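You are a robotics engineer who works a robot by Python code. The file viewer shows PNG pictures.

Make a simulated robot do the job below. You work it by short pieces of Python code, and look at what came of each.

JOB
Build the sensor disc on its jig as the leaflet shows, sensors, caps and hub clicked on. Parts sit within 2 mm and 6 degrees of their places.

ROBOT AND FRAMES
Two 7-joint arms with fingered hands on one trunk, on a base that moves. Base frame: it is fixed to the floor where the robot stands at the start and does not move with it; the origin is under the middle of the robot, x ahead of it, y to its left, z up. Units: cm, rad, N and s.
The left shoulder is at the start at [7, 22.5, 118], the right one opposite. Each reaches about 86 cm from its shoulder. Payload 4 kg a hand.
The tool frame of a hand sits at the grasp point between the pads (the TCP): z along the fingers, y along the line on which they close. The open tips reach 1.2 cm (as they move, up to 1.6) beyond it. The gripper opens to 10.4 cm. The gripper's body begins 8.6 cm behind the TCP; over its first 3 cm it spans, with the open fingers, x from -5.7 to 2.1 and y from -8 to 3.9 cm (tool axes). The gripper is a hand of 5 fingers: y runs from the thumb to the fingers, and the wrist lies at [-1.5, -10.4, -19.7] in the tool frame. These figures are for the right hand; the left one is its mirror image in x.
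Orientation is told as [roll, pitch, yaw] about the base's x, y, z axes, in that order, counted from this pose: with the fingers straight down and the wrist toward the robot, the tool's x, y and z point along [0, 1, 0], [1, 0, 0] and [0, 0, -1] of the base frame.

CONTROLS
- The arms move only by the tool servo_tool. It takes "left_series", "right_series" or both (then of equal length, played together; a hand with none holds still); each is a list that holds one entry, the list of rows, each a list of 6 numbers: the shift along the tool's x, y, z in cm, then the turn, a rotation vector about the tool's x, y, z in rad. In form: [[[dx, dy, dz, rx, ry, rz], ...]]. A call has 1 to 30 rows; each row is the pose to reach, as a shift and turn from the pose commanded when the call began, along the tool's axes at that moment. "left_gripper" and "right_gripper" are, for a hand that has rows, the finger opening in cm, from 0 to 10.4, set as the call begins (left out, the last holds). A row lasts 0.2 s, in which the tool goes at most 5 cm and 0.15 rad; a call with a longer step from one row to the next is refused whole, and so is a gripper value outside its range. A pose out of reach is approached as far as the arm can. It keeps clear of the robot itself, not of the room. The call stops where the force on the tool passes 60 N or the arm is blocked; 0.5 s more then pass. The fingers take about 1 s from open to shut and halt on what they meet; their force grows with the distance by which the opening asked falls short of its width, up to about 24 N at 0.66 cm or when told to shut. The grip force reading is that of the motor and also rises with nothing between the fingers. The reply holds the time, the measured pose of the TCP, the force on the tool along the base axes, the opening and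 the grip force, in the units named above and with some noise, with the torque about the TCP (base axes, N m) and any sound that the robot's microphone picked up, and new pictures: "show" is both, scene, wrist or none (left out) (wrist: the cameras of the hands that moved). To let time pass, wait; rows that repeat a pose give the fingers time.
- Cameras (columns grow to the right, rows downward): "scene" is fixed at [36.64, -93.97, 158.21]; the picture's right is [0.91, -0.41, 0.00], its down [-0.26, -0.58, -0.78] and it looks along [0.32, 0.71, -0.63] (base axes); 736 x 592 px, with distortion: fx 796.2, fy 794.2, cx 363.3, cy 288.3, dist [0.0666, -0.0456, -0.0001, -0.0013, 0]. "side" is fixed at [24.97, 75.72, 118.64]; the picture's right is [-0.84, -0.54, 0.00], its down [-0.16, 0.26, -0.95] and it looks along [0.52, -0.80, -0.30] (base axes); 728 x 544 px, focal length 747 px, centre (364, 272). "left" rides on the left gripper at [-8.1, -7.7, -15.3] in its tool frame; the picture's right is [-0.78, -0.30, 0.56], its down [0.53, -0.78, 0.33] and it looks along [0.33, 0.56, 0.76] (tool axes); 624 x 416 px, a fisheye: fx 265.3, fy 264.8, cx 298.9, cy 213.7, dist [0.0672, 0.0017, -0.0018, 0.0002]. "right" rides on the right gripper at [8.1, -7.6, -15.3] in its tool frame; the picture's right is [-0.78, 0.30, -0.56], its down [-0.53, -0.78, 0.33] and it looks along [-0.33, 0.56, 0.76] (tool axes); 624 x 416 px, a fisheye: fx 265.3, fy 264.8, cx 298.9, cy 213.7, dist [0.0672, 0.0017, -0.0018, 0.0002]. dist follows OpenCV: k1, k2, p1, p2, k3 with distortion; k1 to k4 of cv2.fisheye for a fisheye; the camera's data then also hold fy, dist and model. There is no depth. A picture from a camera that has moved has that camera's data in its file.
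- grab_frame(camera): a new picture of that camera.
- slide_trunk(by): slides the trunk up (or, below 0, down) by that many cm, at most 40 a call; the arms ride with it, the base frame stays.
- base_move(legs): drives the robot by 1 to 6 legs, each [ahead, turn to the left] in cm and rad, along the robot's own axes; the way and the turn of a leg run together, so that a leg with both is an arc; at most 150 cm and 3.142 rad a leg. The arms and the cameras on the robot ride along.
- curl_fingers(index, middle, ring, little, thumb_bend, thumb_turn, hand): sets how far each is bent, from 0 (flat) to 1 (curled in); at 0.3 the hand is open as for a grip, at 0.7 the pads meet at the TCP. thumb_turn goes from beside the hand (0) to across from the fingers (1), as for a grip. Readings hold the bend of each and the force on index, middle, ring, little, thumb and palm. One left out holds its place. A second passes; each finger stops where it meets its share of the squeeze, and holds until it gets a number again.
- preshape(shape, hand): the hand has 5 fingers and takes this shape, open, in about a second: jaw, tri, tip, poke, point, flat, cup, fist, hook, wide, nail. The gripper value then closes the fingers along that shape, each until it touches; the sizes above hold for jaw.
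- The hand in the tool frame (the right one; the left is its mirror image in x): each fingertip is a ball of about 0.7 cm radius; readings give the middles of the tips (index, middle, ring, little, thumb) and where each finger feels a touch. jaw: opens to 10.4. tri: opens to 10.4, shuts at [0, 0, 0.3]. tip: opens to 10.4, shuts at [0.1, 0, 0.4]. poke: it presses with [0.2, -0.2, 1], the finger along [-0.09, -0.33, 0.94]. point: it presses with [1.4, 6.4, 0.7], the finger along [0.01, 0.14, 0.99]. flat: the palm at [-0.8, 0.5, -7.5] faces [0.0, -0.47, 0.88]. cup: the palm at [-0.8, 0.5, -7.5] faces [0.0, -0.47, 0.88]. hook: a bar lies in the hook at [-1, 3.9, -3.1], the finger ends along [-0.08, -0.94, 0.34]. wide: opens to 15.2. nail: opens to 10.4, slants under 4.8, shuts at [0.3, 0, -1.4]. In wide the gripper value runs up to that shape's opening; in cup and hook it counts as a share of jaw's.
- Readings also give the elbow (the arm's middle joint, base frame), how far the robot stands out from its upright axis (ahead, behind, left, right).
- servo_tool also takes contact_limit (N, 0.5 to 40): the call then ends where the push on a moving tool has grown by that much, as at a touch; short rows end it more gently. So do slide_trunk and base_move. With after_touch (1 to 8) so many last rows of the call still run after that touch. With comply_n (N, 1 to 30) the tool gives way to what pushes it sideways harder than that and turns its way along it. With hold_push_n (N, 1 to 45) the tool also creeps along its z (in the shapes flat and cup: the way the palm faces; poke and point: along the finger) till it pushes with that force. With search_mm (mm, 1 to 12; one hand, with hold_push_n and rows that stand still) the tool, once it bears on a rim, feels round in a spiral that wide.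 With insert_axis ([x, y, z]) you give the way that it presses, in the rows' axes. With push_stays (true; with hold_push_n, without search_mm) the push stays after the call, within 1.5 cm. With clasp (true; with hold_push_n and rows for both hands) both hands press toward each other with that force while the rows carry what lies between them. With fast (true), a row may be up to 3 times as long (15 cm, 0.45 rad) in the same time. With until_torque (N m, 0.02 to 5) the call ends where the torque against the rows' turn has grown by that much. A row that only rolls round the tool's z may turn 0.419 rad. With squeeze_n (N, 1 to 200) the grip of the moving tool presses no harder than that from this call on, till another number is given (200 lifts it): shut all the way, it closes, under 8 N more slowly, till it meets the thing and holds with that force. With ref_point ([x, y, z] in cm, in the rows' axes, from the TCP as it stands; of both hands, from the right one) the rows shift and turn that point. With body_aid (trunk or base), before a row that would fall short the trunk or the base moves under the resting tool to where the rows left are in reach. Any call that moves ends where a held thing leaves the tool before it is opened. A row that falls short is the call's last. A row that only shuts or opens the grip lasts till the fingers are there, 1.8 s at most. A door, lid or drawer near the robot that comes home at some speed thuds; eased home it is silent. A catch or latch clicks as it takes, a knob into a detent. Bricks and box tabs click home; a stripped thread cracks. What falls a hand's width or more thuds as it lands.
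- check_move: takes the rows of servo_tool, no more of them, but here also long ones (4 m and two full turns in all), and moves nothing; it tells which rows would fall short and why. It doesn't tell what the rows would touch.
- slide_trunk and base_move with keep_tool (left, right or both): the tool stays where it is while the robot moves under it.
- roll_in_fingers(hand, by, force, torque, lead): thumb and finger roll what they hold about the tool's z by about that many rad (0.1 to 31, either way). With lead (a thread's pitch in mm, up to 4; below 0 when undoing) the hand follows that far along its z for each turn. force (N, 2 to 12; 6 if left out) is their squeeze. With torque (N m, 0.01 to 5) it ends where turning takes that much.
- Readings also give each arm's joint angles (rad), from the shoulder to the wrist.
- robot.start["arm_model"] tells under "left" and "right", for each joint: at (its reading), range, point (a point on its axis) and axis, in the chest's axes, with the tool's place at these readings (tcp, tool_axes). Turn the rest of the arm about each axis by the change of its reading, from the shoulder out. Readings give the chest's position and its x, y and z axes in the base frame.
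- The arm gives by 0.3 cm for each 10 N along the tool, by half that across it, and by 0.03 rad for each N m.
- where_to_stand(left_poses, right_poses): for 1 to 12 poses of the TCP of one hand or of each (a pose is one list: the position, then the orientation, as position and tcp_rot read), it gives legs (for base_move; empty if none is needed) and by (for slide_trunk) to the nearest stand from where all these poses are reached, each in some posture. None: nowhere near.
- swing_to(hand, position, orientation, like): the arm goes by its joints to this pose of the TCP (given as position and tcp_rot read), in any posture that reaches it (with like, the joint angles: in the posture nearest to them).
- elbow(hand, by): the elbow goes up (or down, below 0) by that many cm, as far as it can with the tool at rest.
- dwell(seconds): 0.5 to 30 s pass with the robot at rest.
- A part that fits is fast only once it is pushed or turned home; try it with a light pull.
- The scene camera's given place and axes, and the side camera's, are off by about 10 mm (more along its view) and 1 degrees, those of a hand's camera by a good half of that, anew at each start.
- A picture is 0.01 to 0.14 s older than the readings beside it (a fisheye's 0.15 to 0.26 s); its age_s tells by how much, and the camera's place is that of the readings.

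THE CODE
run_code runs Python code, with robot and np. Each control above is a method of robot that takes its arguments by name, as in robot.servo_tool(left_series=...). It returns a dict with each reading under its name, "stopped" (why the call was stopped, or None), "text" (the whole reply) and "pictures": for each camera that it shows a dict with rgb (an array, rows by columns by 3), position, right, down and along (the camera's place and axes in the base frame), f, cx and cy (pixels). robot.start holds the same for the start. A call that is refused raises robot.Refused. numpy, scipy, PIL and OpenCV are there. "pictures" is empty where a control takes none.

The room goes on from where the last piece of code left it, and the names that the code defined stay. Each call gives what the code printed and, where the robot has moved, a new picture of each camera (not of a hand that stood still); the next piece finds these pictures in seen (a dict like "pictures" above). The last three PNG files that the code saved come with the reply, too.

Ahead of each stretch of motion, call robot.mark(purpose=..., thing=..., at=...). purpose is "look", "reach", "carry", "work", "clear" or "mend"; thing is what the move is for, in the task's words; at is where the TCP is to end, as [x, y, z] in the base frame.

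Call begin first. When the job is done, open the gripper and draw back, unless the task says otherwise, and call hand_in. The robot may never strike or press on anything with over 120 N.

Request:
begin()

```text
The code runs in /workdir/runs/start0.
time: 0.0
left_position: [47.48, 6.54, 110.68]
left_tcp_rot: [0.0, 0.0, 0.0]
left_force: [-0.5, -0.3, 0.4]
left_wrist_torque: [0.01, -0.02, 0.05]
left_opening: 10.36
left_grasp_force: 0.1
left_shape: jaw
left_bend: [0.3, 0.3, 0.3, 0.3, 0.3, 0.97]
left_finger forces: [0.1, 0.0, 0.0, 0.1, 0.1, 0.0]
left_fingertips: [[-0.61, 5.79, 0.34], [1.09, 5.94, 0.42], [2.84, 5.99, -0.02], [4.34, 5.72, -1.89], [0.05, -5.91, 0.19]]
left_joint angles: [1.464, 0.456, -1.021, 2.093, 1.03, -1.997, 1.326]
left_elbow: [37.37, 35.59, 115.98]
right_position: [51.09, -33.33, 111.49]
right_tcp_rot: [0.0, -0.002, -0.001]
right_force: [-1.2, -0.1, 0.2]
right_wrist_torque: [0.0, -0.01, 0.0]
right_opening: 10.36
right_grasp_force: 0.1
right_shape: jaw
right_bend: [0.3, 0.3, 0.3, 0.3, 0.3, 0.97]
right_finger forces: [0.0, 0.0, 0.0, 0.1, 0.0, 0.0]
right_fingertips: [[0.61, 5.78, 0.34], [-1.14, 5.93, 0.4], [-2.79, 5.86, -0.03], [-4.29, 5.8, -1.92], [0.02, -5.9, 0.17]]
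right_joint angles: [-0.286, 2.126, 0.41, 1.99, 1.662, -0.908, 0.749]
right_elbow: [13.77, -50.08, 134.69]
trunk travel left (down, up): [-67.5, 26.5]
robot x, y, heading: [0.2, 0.02, 0.002]
stands out: [58.8, 27.0, 42.9, 58.2]
chest position: [0.0, -0.09, 117.98]
chest axes: [[1.0, 0.0, -0.0002], [0.0, 1.0, 0.0001], [0.0002, -0.0001, 1.0]]
at 0 s; pictures: scene, right, left, side
```

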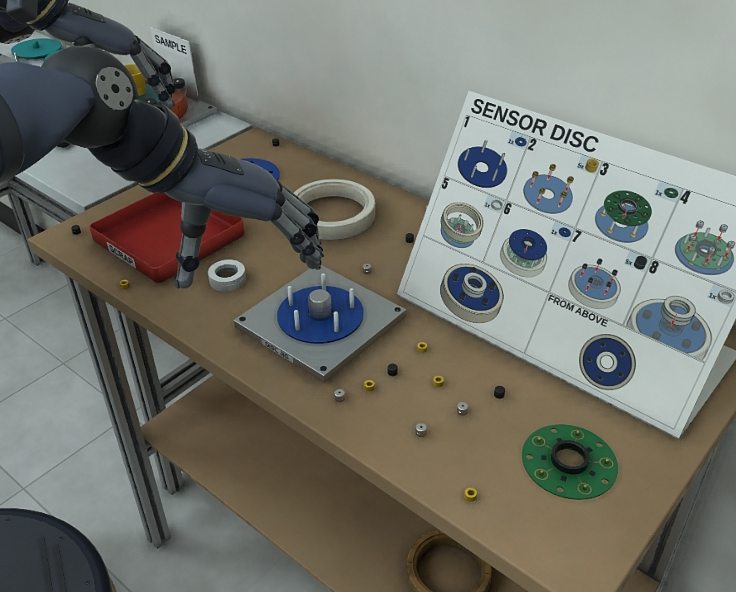

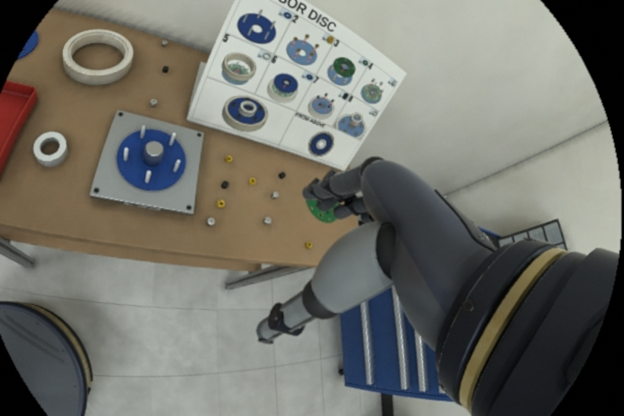

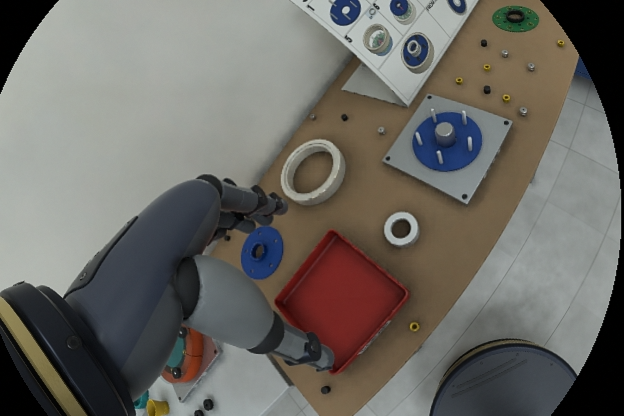

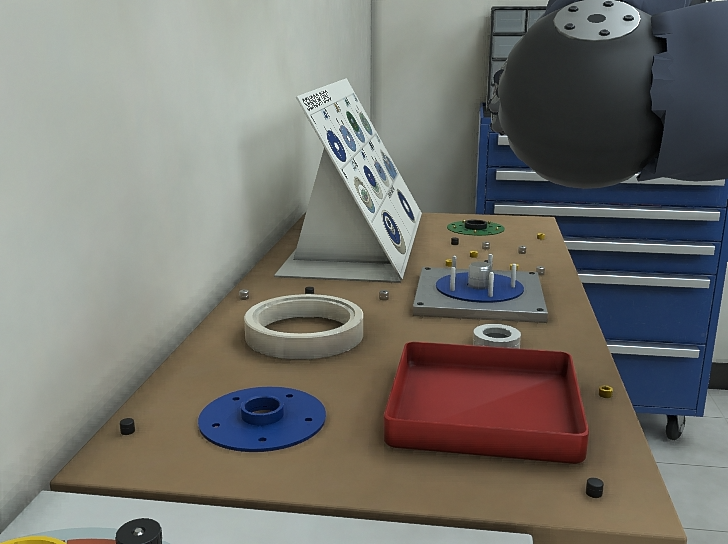

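```python
import cv2, os, json, time
from PIL import Image
print(robot.start.keys())
print(robot.start['arm_model'])
P0=robot.start['pictures']
for k,v in P0.items():
    print(k,{a:(b if a!='rgb' else b.shape) for a,b in v.items()})
def crop(pic,box,s,name,grid=False):
    im=pic['rgb'] if isinstance(pic,dict) else pic
    x0,y0,x1,y1=box
    c=cv2.resize(np.ascontiguousarray(im[y0:y1,x0:x1]),None,fx=s,fy=s,interpolation=cv2.INTER_CUBIC)
    Image.fromarray(c).save(name)
    return c
crop(P0['scene'],(390,80,736,450),4,'a.png')
print(os.getcwd())
```

```text
dict_keys(['stopped', 'text', 'time', 'left_position', 'left_tcp_rot', 'left_force', 'left_wrist_torque', 'left_opening', 'left_grasp_force', 'left_shape', 'left_bend', 'left_finger forces', 'left_fingertips', 'left_joint angles', 'left_elbow', 'right_position', 'right_tcp_rot', 'right_force', 'right_wrist_torque', 'right_opening', 'right_grasp_force', 'right_shape', 'right_bend', 'right_finger forces', 'right_fingertips', 'right_joint angles', 'right_elbow', 'trunk travel left (down, up)', 'robot x, y, heading', 'stands out', 'chest position', 'chest axes', 'pictures', 'arm_model'])
{'left': {'at': [1.46433, 0.45518, -1.02102, 2.09178, 1.02974, -1.99735, 1.3268], 'range': [[-1.15192, 2.96706], [-0.40143, 2.56563], [-2.56563, 2.56563], [0.03491, 2.51327], [-2.86234, 2.86234], [-2.00713, 2.00713], [-3.00197, 3.00197]], 'point': [[6.98, 15.51, 0.01], [6.98, 22.51, 0.01], [15.82, 26.86, -0.94], [37.31, 35.49, -2.18], [38.56, 26.73, 2.73], [37.01, 8.11, 12.5], [40.32, 8.11, 8.11]], 'axis': [[0.0, -1.0, 0.0001], [0.1061, 0.0001, 0.9944], [-0.8931, -0.4396, 0.0954], [0.1379, -0.4694, -0.8722], [0.0732, 0.883, -0.4636], [-0.7756, -0.2418, -0.583], [-0.601, 0.0008, 0.7992]], 'slides': [False, False, False, False, False, False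, False], 'tcp': [47.44, 6.6, -7.23], 'tool_axes': [[0.0003, 1.0, -0.0008], [1.0, -0.0003, -0.001], [-0.001, -0.0008, -1.0]]}, 'right': {'at': [-0.28676, 2.12651, 0.41033, 1.98898, 1.66138, -0.9067, 0.74927], 'range': [[-1.15192, 2.96706], [-0.40143, 2.56563], [-2.56563, 2.56563], [0.03491, 2.51327], [-2.86234, 2.86234], [-2.00713, 2.00713], [-3.00197, 3.00197]], 'point': [[6.98, -15.49, 0.01], [6.98, -22.49, 0.01], [8.46, -30.9, 5.02], [13.85, -50.1, 16.84], [23.16, -46.15, 16.38], [40.67, -34.82, 13.32], [43.98, -34.82, 8.92]], 'axis': [[0.0, -1.0, 0.0001], [-0.9592, 0.0, 0.2826], [0.1491, -0.8495, 0.5061], [-0.1626, 0.4838, 0.8599], [0.8307, 0.5374, -0.1453], [0.5449, -0.7317, 0.4095], [0.6015, 0.001, -0.7988]], 'slides': [False, False, False, False, False, False, False], 'tcp': [51.1, -33.3, -6.41], 'tool_axes': [[-0.0011, 1.0, 0.0004], [1.0, 0.0011, -0.0004], [-0.0004, 0.0004, -1.0]]}}
scene {'position': array([ 36.64, -93.97, 158.21]), 'right': array([ 0.9119, -0.4105,  0.    ]), 'down': array([-0.2589, -0.5752, -0.776 ]), 'along': array([ 0.3185,  0.7076, -0.6308]), 'f': 796.2, 'cx': 363.3, 'cy': 288.3, 'fy': 794.2, 'dist': array([ 0.0666, -0.0456, -0.0001, -0.0013,  0.    ]), 'model': 'radial', 'age_s': 0.084, 'rgb': (592, 736, 3)}
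right {'position': array([ 43.48, -25.19, 126.85]), 'right': array([ 0.2962, -0.7762,  0.5565]), 'down': array([-0.7765, -0.535 , -0.3329]), 'along': array([ 0.5562, -0.3336, -0.7612]), 'f': 265.3, 'cx': 298.9, 'cy': 213.7, 'fy': 264.8, 'dist': array([ 0.0672,  0.0017, -0.0018,  0.0002]), 'model': 'fisheye', 'age_s': 0.244, 'rgb': (416, 624, 3)}
left {'position': array([ 39.87,  -1.48, 126.13]), 'right': array([-0.2978, -0.7755, -0.5567]), 'down': array([-0.7771,  0.5357, -0.3304]), 'along': array([ 0.5544,  0.3342, -0.7622]), 'f': 265.3, 'cx': 298.9, 'cy': 213.7, 'fy': 264.8, 'dist': array([ 0.0672,  0.0017, -0.0018,  0.0002]), 'model': 'fisheye', 'age_s': 0.192, 'rgb': (416, 624, 3)}
side {'position': array([ 24.97,  75.72, 118.64]), 'right': array([-0.8411, -0.5409,  0.    ]), 'down': array([-0.1648,  0.2562, -0.9525]), 'along': array([ 0.5152, -0.8011, -0.3047]), 'f': 747.3, 'cx': 364.0, 'cy': 272.0, 'age_s': 0.069, 'rgb': (544, 728, 3)}
/workdir/runs/start0
at 0 s; pictures: a.png
```

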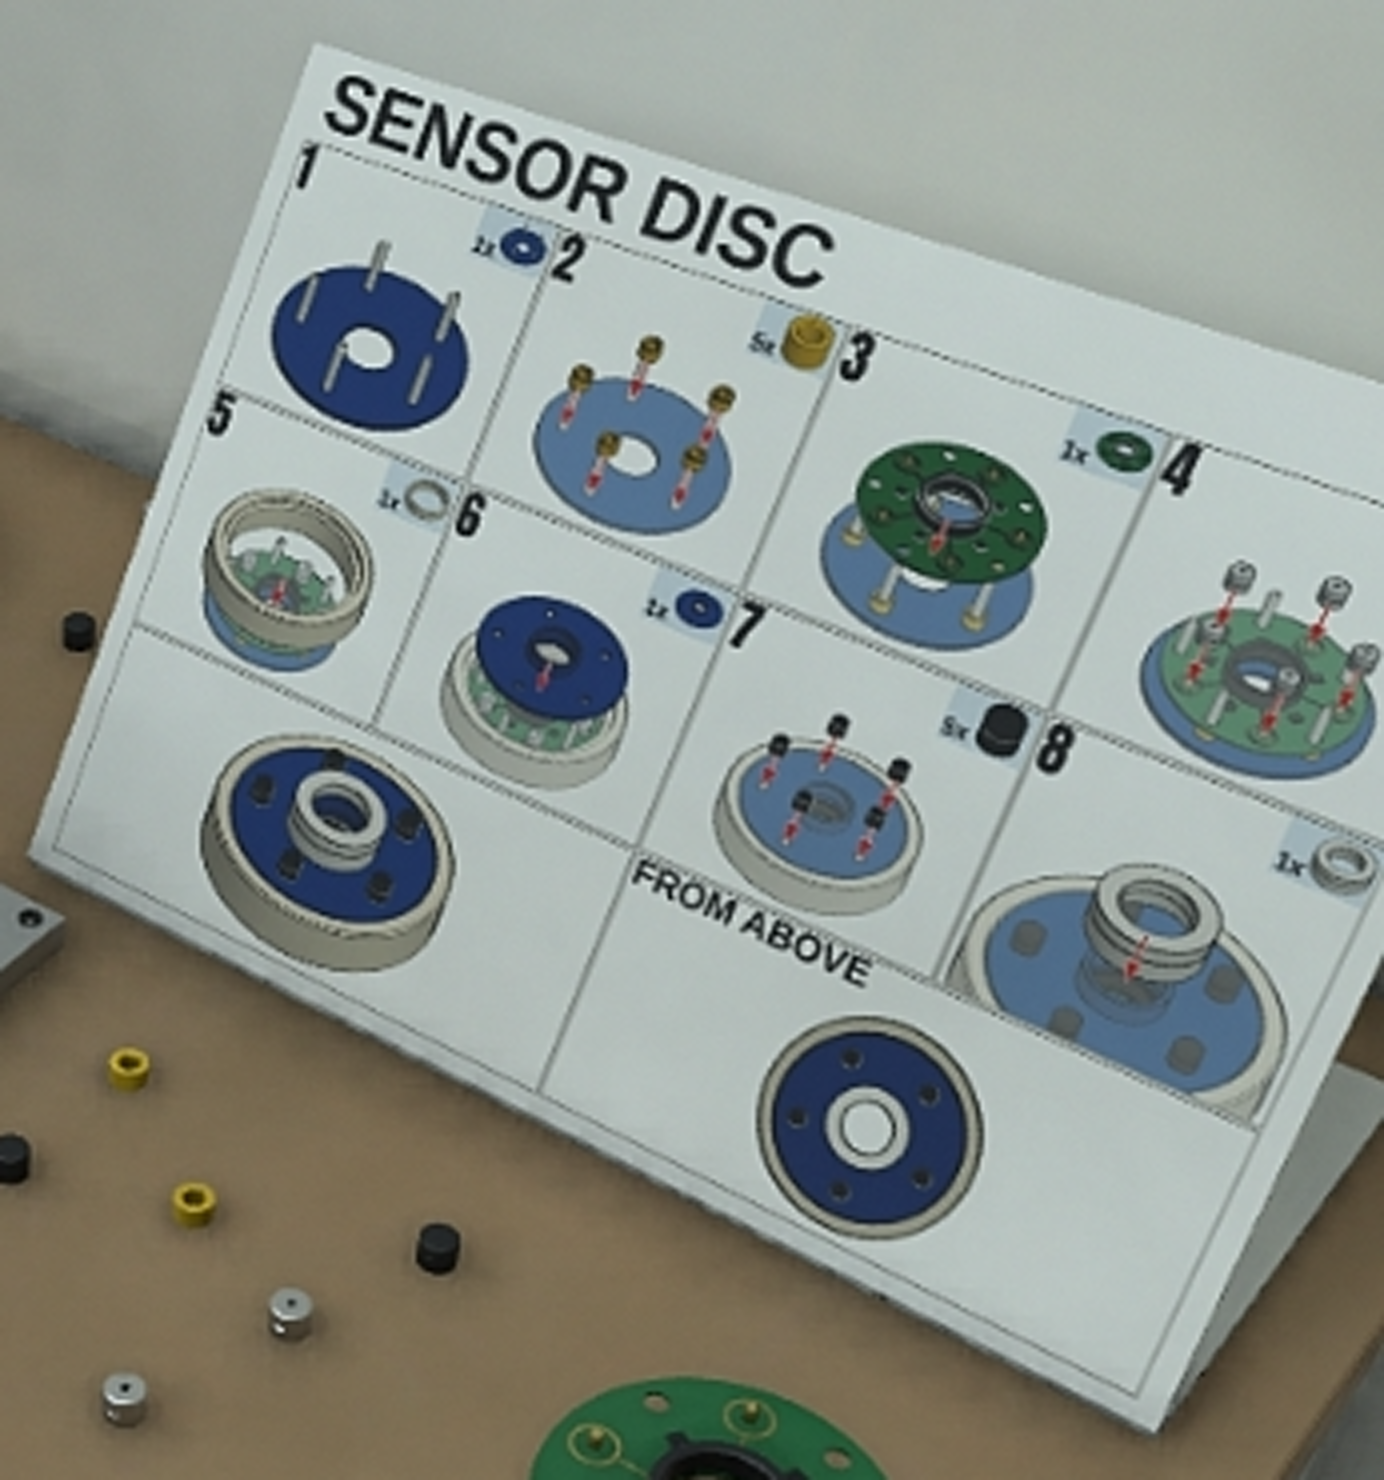

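```python
def grab(cam,n=1):
    ims=[]
    for i in range(n):
        r=robot.grab_frame(camera=cam)
        p=r['pictures'][cam]
        ims.append(p['rgb'].astype(np.float32))
    p=dict(p); p['f32']=np.mean(ims,0); p['rgb']=np.clip(p['f32']+0.5,0,255).astype(np.uint8)
    return p
t=time.time()
A={c:grab(c,8) for c in ['scene','side','left','right']}
print(time.time()-t)
import pickle
pickle.dump(A,open('A.pkl','wb'))
crop(A['scene'],(200,160,440,420),5,'a.png')
crop(A['scene'],(400,320,640,520),5,'b.png')
crop(A['side'],(380,200,630,410),5,'c.png')
print(robot.grab_frame(camera='scene')['text'])
```

```text
20.15684938430786
taken
at 0 s; pictures: a.png, b.png, c.png
```

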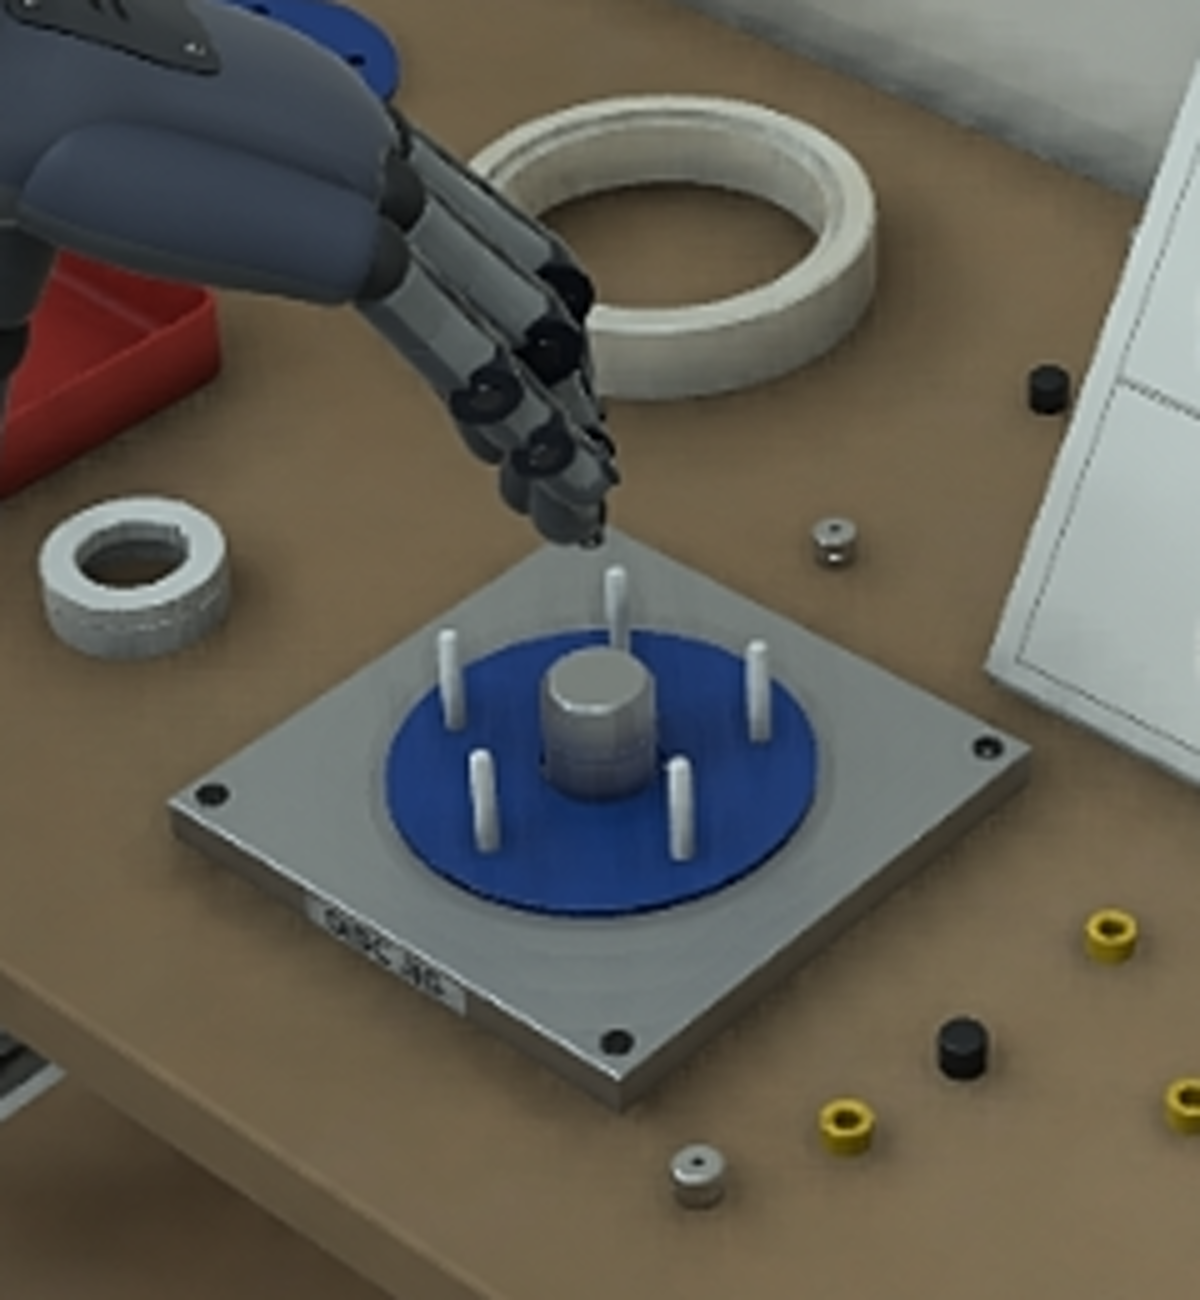

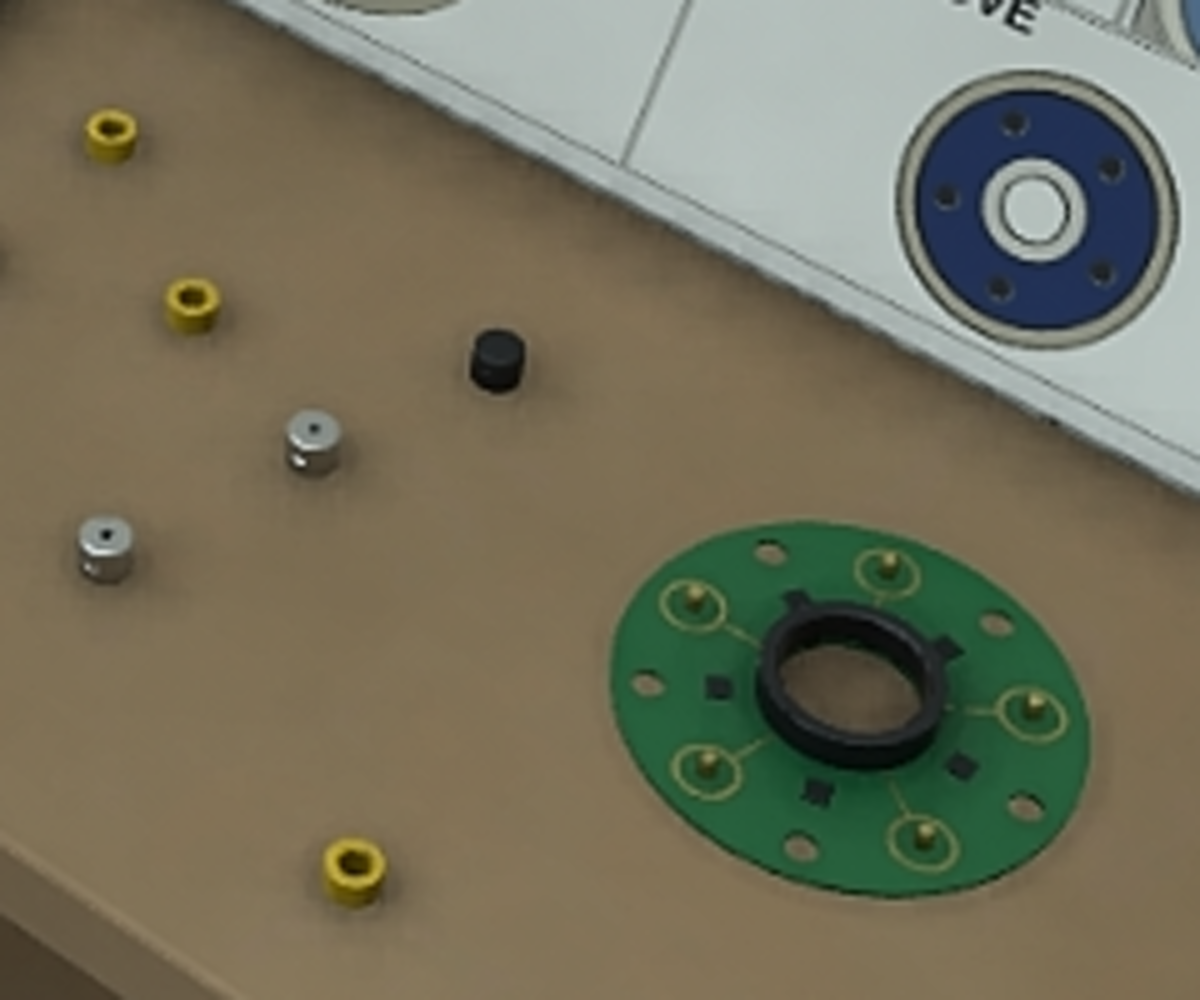

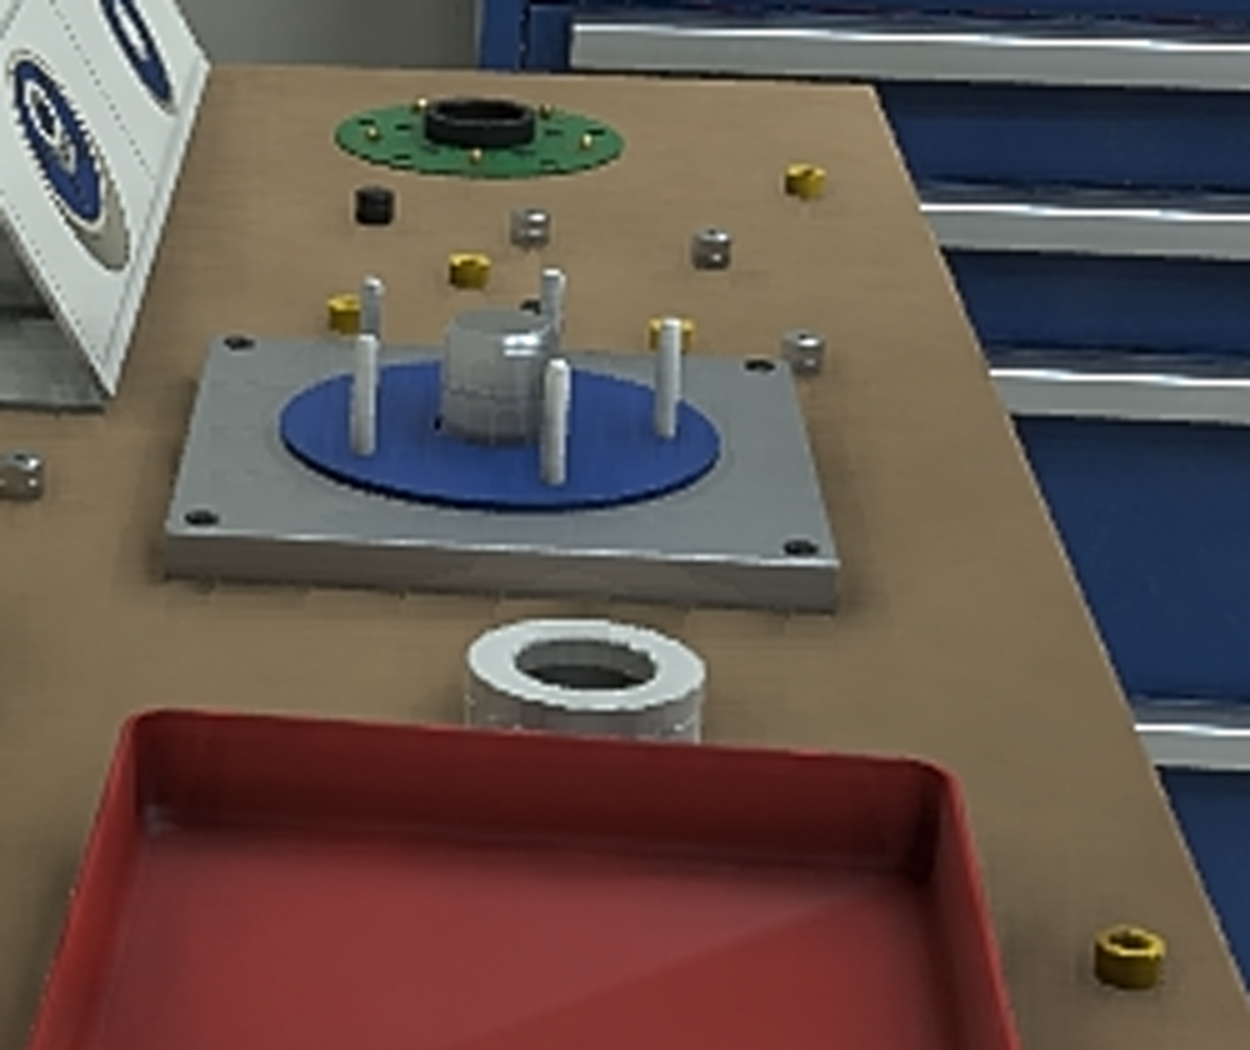

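```python
im=A['scene']['rgb']
src=np.float32([[390+316/4,80+43/4],[390+1500/4,80+420/4],[390+1160/4,80+1432/4],[390+30/4,80+858/4]])
# top right unknown: intersect
def line(p,q): return np.cross([*p,1],[*q,1])
tl=(390+316/4,80+43/4); t2=(390+1384/4,80+383/4); br=(390+1160/4,80+1432/4); r2=(390+1384/4,80+925/4)
x=np.cross(line(tl,t2),line(br,r2)); src[1]=x[:2]/x[2]; print(src)
H=cv2.getPerspectiveTransform(src,np.float32([[0,0],[1600,0],[1600,1150],[0,1150]]))
Image.fromarray(cv2.warpPerspective(im,H,(1600,1150),flags=cv2.INTER_CUBIC)).save('a.png')
crop(A['side'],(100,260,420,470),4,'b.png')
crop(A['left'],(200,0,624,416),3,'c.png')
```

```text
[[469.       90.75   ]
 [788.4839  192.45836]
 [680.      438.     ]
 [397.5     294.5    ]]
at 0 s; pictures: a.png, b.png, c.png
```

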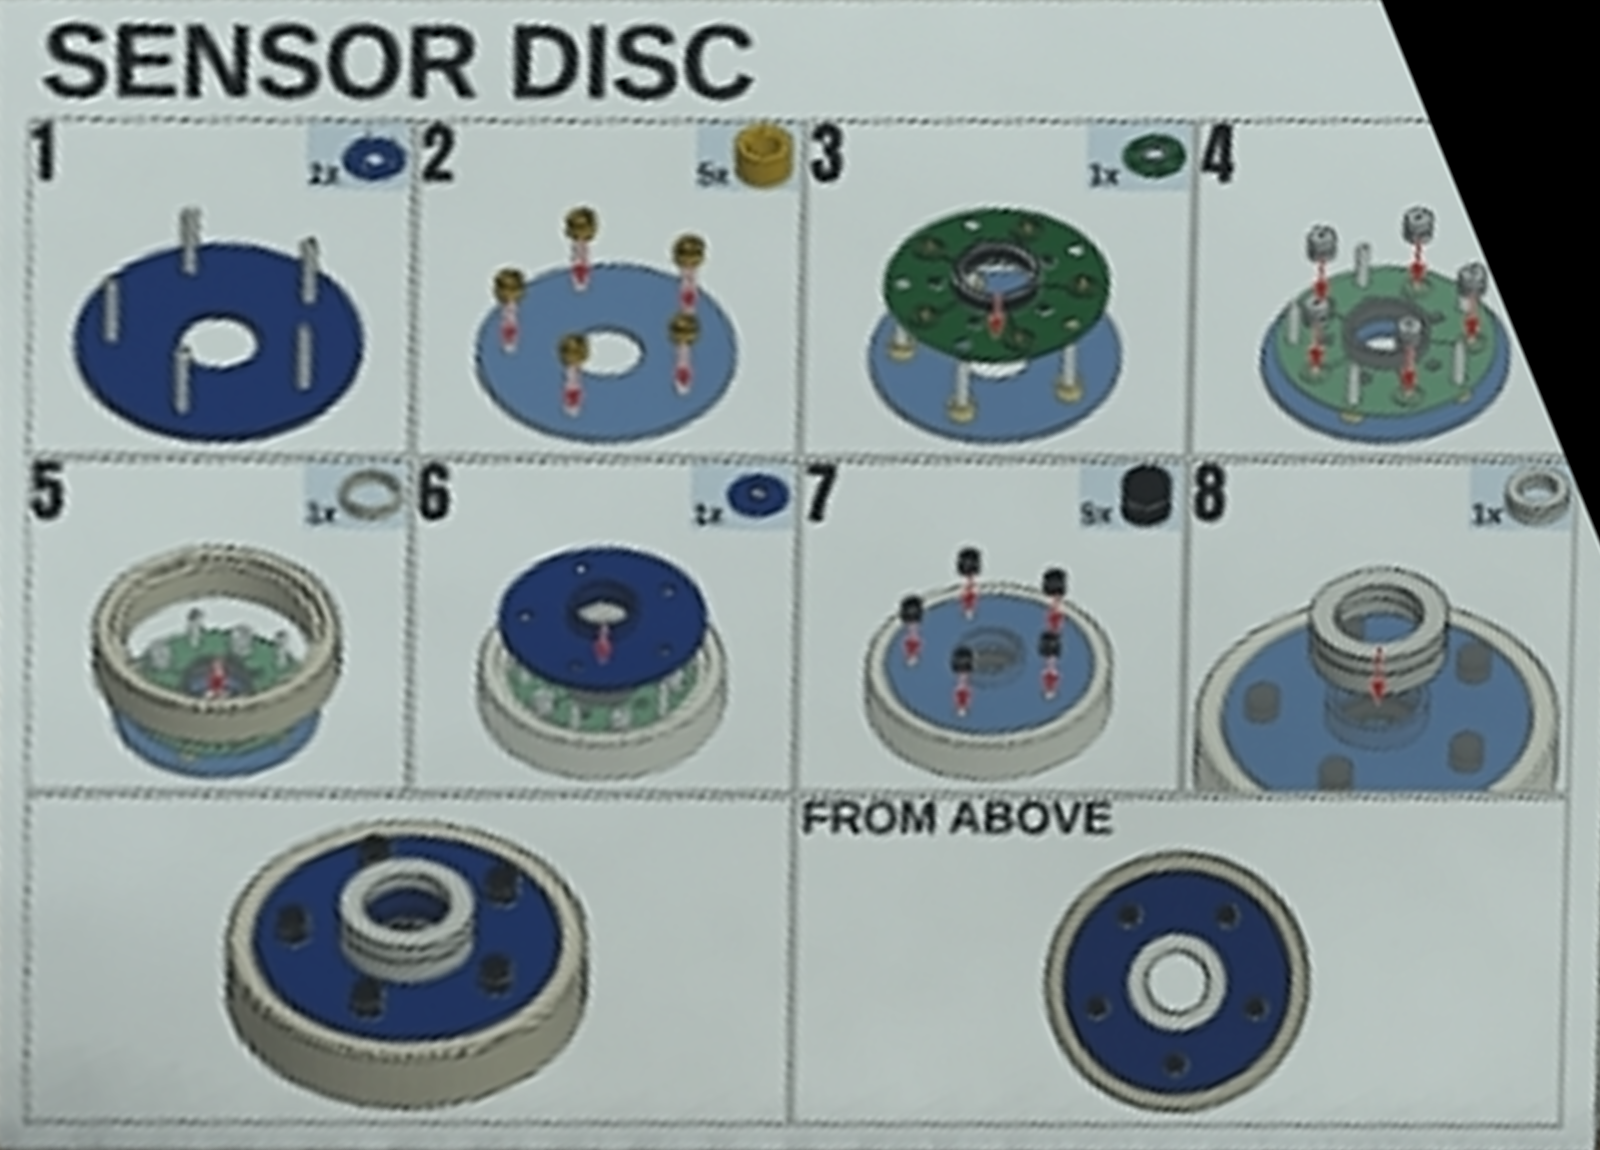

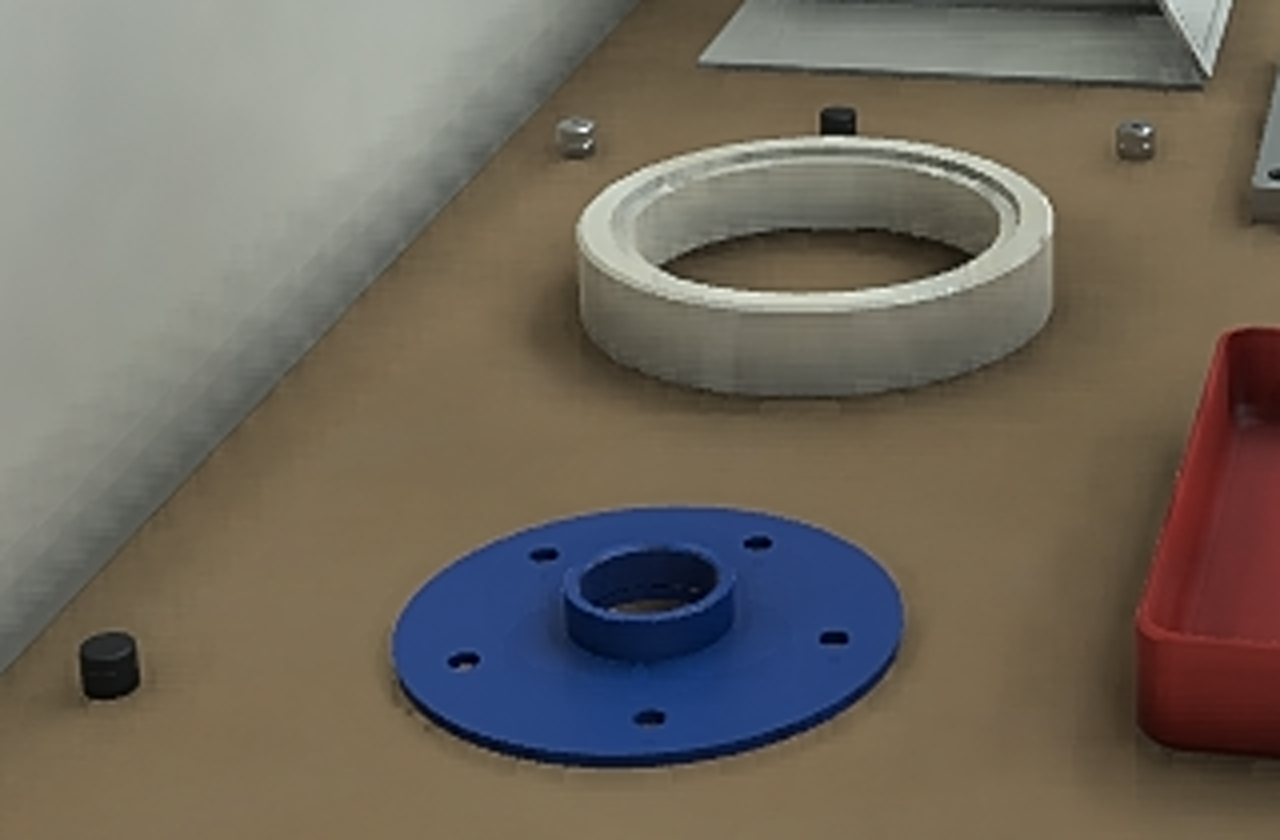

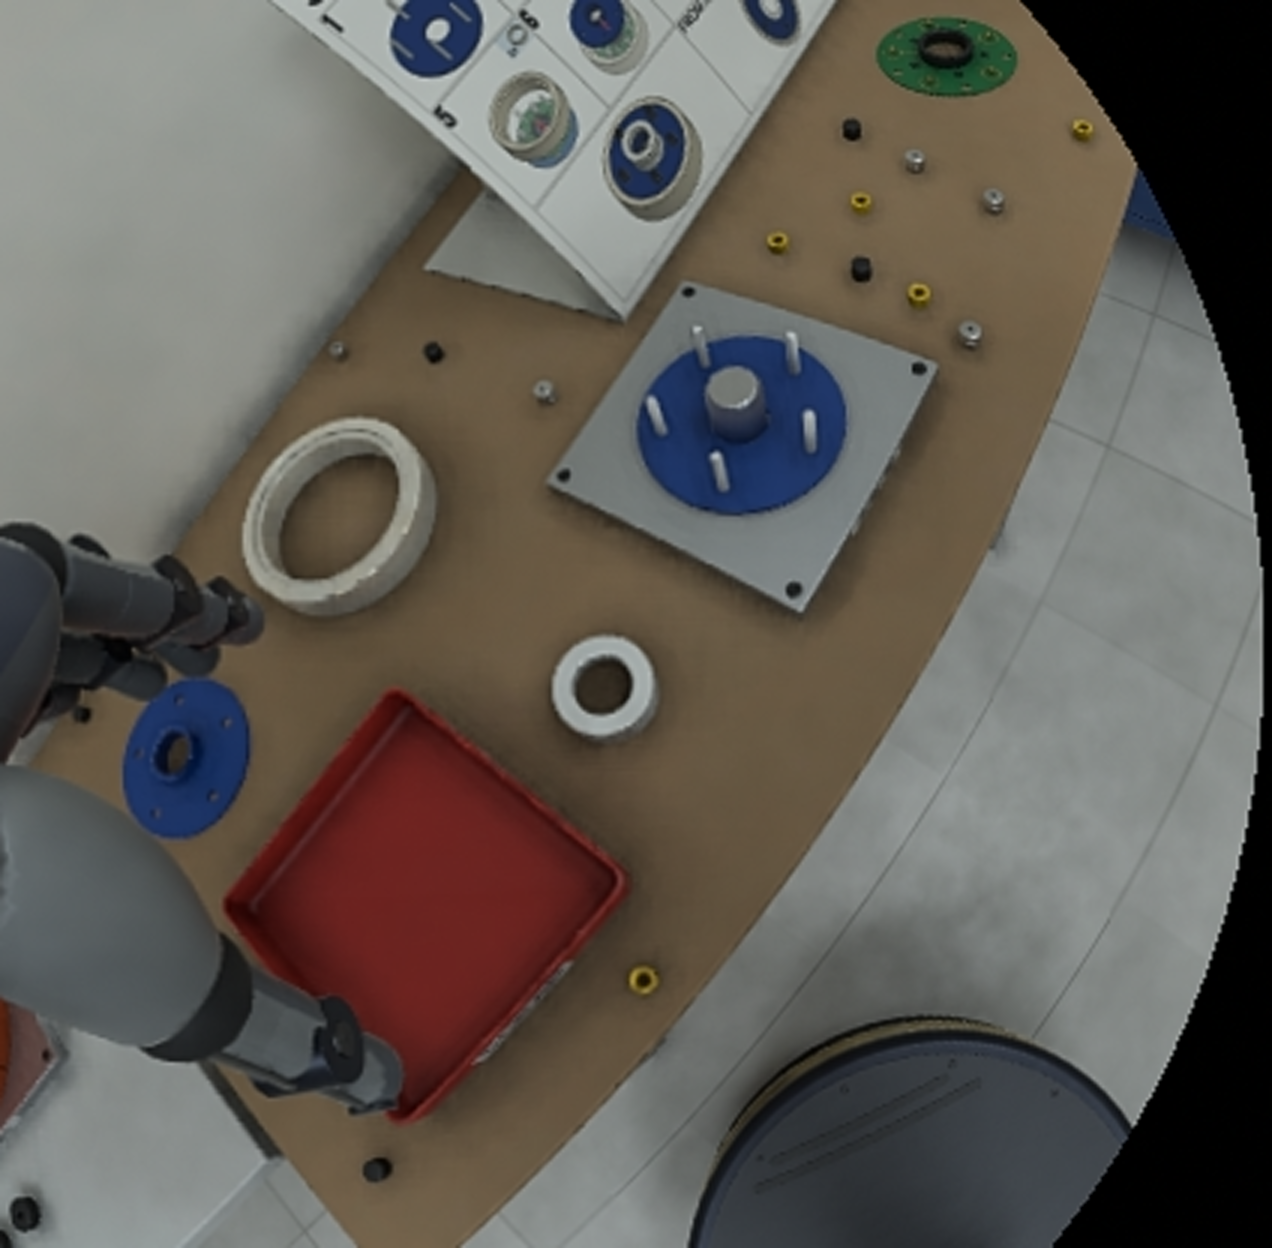

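```python
lib = r'''
import numpy as np, cv2
from scipy.spatial.transform import Rotation as Rot
from scipy.optimize import least_squares
from PIL import Image
def camR(p):
    R=np.array([p['right'],p['down'],p['along']],float).T
    U,S,V=np.linalg.svd(R); return U@V
class Cam:
    def __init__(s,p,R=None,t=None):
        s.p=p; s.R=camR(p) if R is None else R; s.t=np.array(p['position'],float) if t is None else np.array(t,float)
        s.fx=p['f']; s.fy=p.get('fy',p['f']); s.cx=p['cx']; s.cy=p['cy']; s.model=p.get('model','pin'); s.d=np.array(p.get('dist',[0]*5),float)
    def moved(s,d):  # d: rotvec (cam axes), shift (cam axes)
        return Cam(s.p,s.R@Rot.from_rotvec(d[:3]).as_matrix(),s.t+s.R@np.array(d[3:6]))
    def proj(s,X):
        X=np.asarray(X,float); c=(X-s.t)@s.R
        x,y,z=c[...,0],c[...,1],c[...,2]
        if s.model=='fisheye':
            r=np.sqrt(x*x+y*y)+1e-12; th=np.arctan2(r,z); t2=th*th
            td=th*(1+t2*(s.d[0]+t2*(s.d[1]+t2*(s.d[2]+t2*s.d[3]))))
            u=x/r*td; v=y/r*td
        else:
            a=x/z;b=y/z;r2=a*a+b*b;k1,k2,p1,p2,k3=s.d
            g=1+r2*(k1+r2*(k2+r2*k3))
            u=a*g+2*p1*a*b+p2*(r2+2*a*a); v=b*g+p1*(r2+2*b*b)+2*p2*a*b
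        return np.stack([s.fx*u+s.cx,s.fy*v+s.cy],-1)
    def ray(s,uv):
        uv=np.asarray(uv,float); u=(uv[...,0]-s.cx)/s.fx; v=(uv[...,1]-s.cy)/s.fy
        if s.model=='fisheye':
            td=np.sqrt(u*u+v*v)+1e-12; th=td.copy()
            for i in range(15):
                t2=th*th; th=td/(1+t2*(s.d[0]+t2*(s.d[1]+t2*(s.d[2]+t2*s.d[3]))))
            d=np.stack([u/td*np.sin(th),v/td*np.sin(th),np.cos(th)],-1)
        else:
            a,b=u.copy(),v.copy();k1,k2,p1,p2,k3=s.d
            for i in range(10):
                r2=a*a+b*b; g=1+r2*(k1+r2*(k2+r2*k3))
                a,b=(u-2*p1*a*b-p2*(r2+2*a*a))/g,(v-p1*(r2+2*b*b)-2*p2*a*b)/g
            d=np.stack([a,b,np.ones_like(a)],-1); d/=np.linalg.norm(d,axis=-1,keepdims=True)
        return d@s.R.T
    def onz(s,uv,z):
        d=s.ray(uv); return s.t+d*((z-s.t[2])/d[...,2])[...,None]
def tri(obs):
    M=np.zeros((3,3));b=np.zeros(3)
    for c,uv in obs:
        d=c.ray(uv); Q=np.eye(3)-np.outer(d,d); M+=Q; b+=Q@c.t
    return np.linalg.solve(M,b)
R0=np.array([[0,1,0],[1,0,0],[0,0,-1.]]).T
def rpy2R(r): return Rot.from_euler('xyz',r).as_matrix()@R0
def R2rpy(R): return Rot.from_matrix(R@R0.T).as_euler('xyz')
def zoom(img,c,half,s,pts=None,curves=None,ticks=True):
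    # c=(u,v) centre; pixel centres at integer coords
    hx,hy=(half,half) if np.isscalar(half) else half
    x0=int(round(c[0]-hx)); y0=int(round(c[1]-hy)); W=int(2*hx*s); H=int(2*hy*s)
    M=np.array([[s,0,-x0*s],[0,s,-y0*s]],float)
    o=cv2.warpAffine(np.ascontiguousarray(img),M,(W,H),flags=cv2.INTER_CUBIC)
    o=np.clip(o,0,255).astype(np.uint8)
    f=lambda p:((np.asarray(p,float)-[x0,y0])*s*16).round().astype(np.int32)
    if curves is not None:
        for cv in curves:
            cv2.polylines(o,[f(cv)],False,(255,0,255),1,cv2.LINE_AA,4)
    if pts is not None:
        for p in pts: cv2.circle(o,tuple(int(a) for a in f(p)),2*16,(255,0,0),-1,cv2.LINE_AA,4)
    if ticks:
        st=5 if s>=9 else (10 if s>=4 else 20)
        for x in range((x0//st+1)*st,x0+int(2*hx),st):
            X=int((x-x0)*s); cv2.line(o,(X,0),(X,6),(255,255,0),1); cv2.putText(o,str(x),(X-12,17),0,0.35,(255,255,0),1)
        for y in range((y0//st+1)*st,y0+int(2*hy),st):
            Y=int((y-y0)*s); cv2.line(o,(0,Y),(6,Y),(255,255,0),1); cv2.putText(o,str(y),(8,Y+4),0,0.35,(255,255,0),1)
    return o
def tile(ims,n):
    h=max(i.shape[0] for i in ims); w=max(i.shape[1] for i in ims)
    rows=(len(ims)+n-1)//n; o=np.zeros((rows*h,n*w,3),np.uint8)
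    for k,i in enumerate(ims): o[k//n*h:k//n*h+i.shape[0],k%n*w:k%n*w+i.shape[1]]=i
    return o
def save(im,name): Image.fromarray(im).save(name)
def circ(c,r,n=60,Rm=None):
    a=np.linspace(0,2*np.pi,n); v=np.stack([r*np.cos(a),r*np.sin(a),0*a],-1)
    if Rm is not None: v=v@Rm.T
    return np.asarray(c,float)+v
'''
open('lib.py','w').write(lib); exec(lib)
np.set_printoptions(precision=3,suppress=True,linewidth=160)
C0={k:Cam(v) for k,v in A.items()}
def s5(x,y,o,s): return (o[0]+(x+0.5)/s-0.5,o[1]+(y+0.5)/s-0.5)
L=lambda x,y:s5(x,y,(200,0),3)
obs={
'Y1':{'scene':(422,347),'side':s5(345,313,(380,200),5),'left':L(777,242),'right':(229,159)},
'Y2':{'scene':(438,381),'side':s5(469,270,(380,200),5),'left':L(861,202),'right':(253,181)},
'Y3':{'scene':(369,385),'side':s5(671,333,(380,200),5),'left':L(918,293),'right':(221,204)},
'Y4':{'scene':(471,494),'side':s5(805,181,(380,200),5),'left':L(1082,129),'right':(309,245)},
'Y5':{'scene':(124,284),'side':s5(1129,957,(380,200),5),'left':L(643,980)},
'S1':{'scene':(339,395),'side':s5(803,351,(380,200),5),'left':L(970,333),'right':(211,222)},
'S2':{'scene':(421,429),'side':s5(711,248,(380,200),5),'left':L(993,200),'right':(268,221)},
'S3':{'scene':(462,408),'side':s5(530,227,(380,200),5),'left':L(914,161),'right':(275,195)},
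'S4':{'scene':(367,268),'side':(383.5,294.5),'left':L(544,392),'right':(153,102)},
'S5':{'side':(244,294),'left':L(338,350),'right':(164,43)},
'C1':{'scene':(392,370),'left':L(861,269),'right':(225,185)},
'C2':{'scene':(499,392),'side':s5(374,205,(380,200),5),'left':L(851,129),'right':(282,175)},
'C3':{'scene':(409,238),'left':L(433,352),'right':(165,69)},
'C4':{'scene':(276,142),'side':(127,426),'left':L(82,714)},
'C5':{'scene':(76,230),'side':(595,488),'left':L(376,1168)},
}
for k,o in obs.items():
    X=tri([(C0[c],uv) for c,uv in o.items()])
    print(k,X,{c:(C0[c].proj(X)-uv).round(1) for c,uv in o.items()})
crop(A['right'],(0,0,400,300),3.5,'a.png');
```

```text
Y1 [ 75.347 -25.806  84.346] {'scene': array([-4.3,  1.3]), 'side': array([-5. , -0.7]), 'left': array([ 0.4, -2.3]), 'right': array([-0.5,  2.2])}
Y2 [ 74.183 -32.277  84.361] {'scene': array([-5.2,  1.4]), 'side': array([-5.4, -0.7]), 'left': array([-0.2, -2.2]), 'right': array([0. , 2.9])}
Y3 [ 65.925 -29.19   84.345] {'scene': array([-4.8,  0.8]), 'side': array([-5.6, -0.4]), 'left': array([-0.2, -2.3]), 'right': array([-0.1,  3.3])}
Y4 [ 69.02  -49.045  84.259] {'scene': array([-7.8,  2.6]), 'side': array([-5.7, -0.2]), 'left': array([-1.2, -1.9]), 'right': array([1.4, 3. ])}
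Y5 [41.69   5.545 83.992] {'scene': array([-5.2, -2.1]), 'side': array([-4.5,  2.6]), 'left': array([ 2.6, -3.2])}
S1 [ 61.746 -29.274  84.441] {'scene': array([-4.8,  0.6]), 'side': array([-5.9, -0.4]), 'left': array([-0.6, -2.6]), 'right': array([-0.3,  4.1])}
S2 [ 68.349 -38.601  84.45 ] {'scene': array([-6.2,  2. ]), 'side': array([-5.4, -0.5]), 'left': array([-0.9, -2.3]), 'right': array([0.5, 3. ])}
S3 [ 74.476 -37.687  84.469] {'scene': array([-6.3,  2. ]), 'side': array([-5.4, -0.5]), 'left': array([-0.4, -2.1]), 'right': array([0.7, 2.6])}
S4 [75.891 -6.887 84.538] {'scene': array([-3.4, -0. ]), 'side': array([-6. , -1.3]), 'left': array([ 1.5, -2.7]), 'right': array([-1.5,  2.6])}
S5 [91.656  3.424 84.836] {'side': array([-3.7, -2.5]), 'left': array([ 2.1, -1.4]), 'right': array([-2.7,  0.9])}
C1 [ 70.263 -27.864  83.95 ] {'scene': array([-1.8,  1.3]), 'left': array([-2.3, -2. ]), 'right': array([-0.3,  1.6])}
C2 [ 80.062 -37.218  84.477] {'scene': array([-6.3,  1.9]), 'side': array([-5.1, -0.3]), 'left': array([-0.2, -2. ]), 'right': array([1. , 2.1])}
C3 [86.143 -2.043 83.886] {'scene': array([0.5, 0.4]), 'left': array([-0.4, -1.2]), 'right': array([-1.4,  0.6])}
C4 [76.541 36.521 84.455] {'scene': array([-3.3, -1.7]), 'side': array([-5.3, -0.8]), 'left': array([ 2.9, -1.4])}
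C5 [37.584 23.087 84.113] {'scene': array([-4.8, -3.9]), 'side': array([-5.5,  2.7]), 'left': array([ 4. , -2.6])}
at 0 s; pictures: a.png
```

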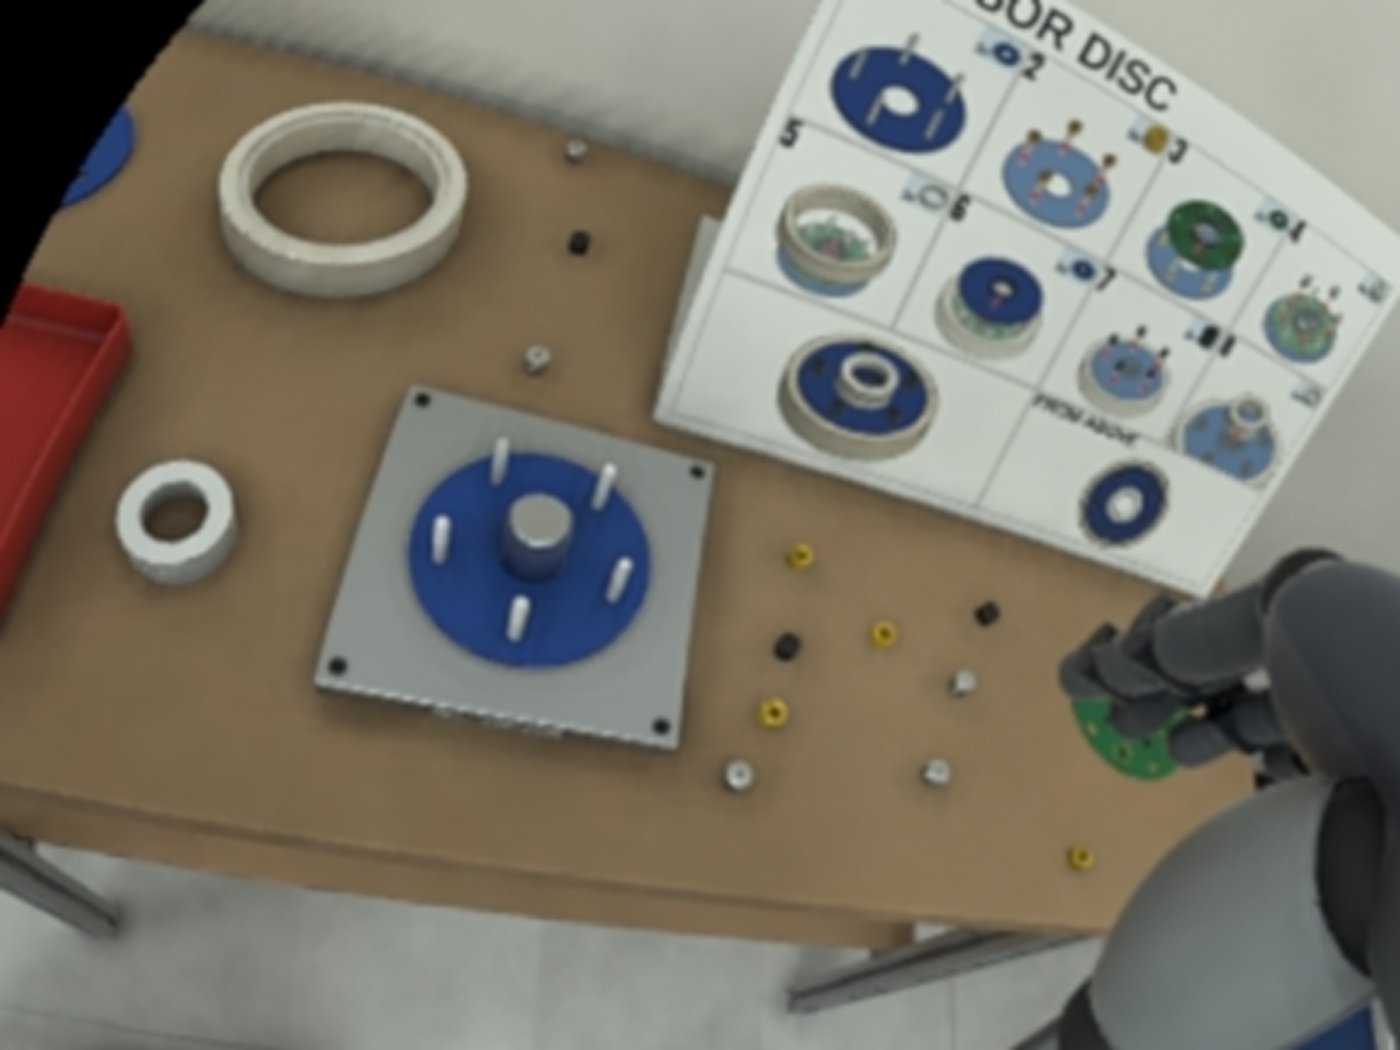

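```python
ims=[]
for k in ['Y1','Y2','Y4','Y5','S1','S2','S4','C2','C5']:
    for c in ['scene','side','left','right']:
        if c in obs[k]: ims.append(zoom(A[c]['rgb'],obs[k][c],13,9))
        else: ims.append(np.zeros((234,234,3),np.uint8))
save(tile(ims[:20],4),'a.png'); save(tile(ims[20:],4),'b.png')
```

```text
at 0 s; pictures: a.png, b.png
```

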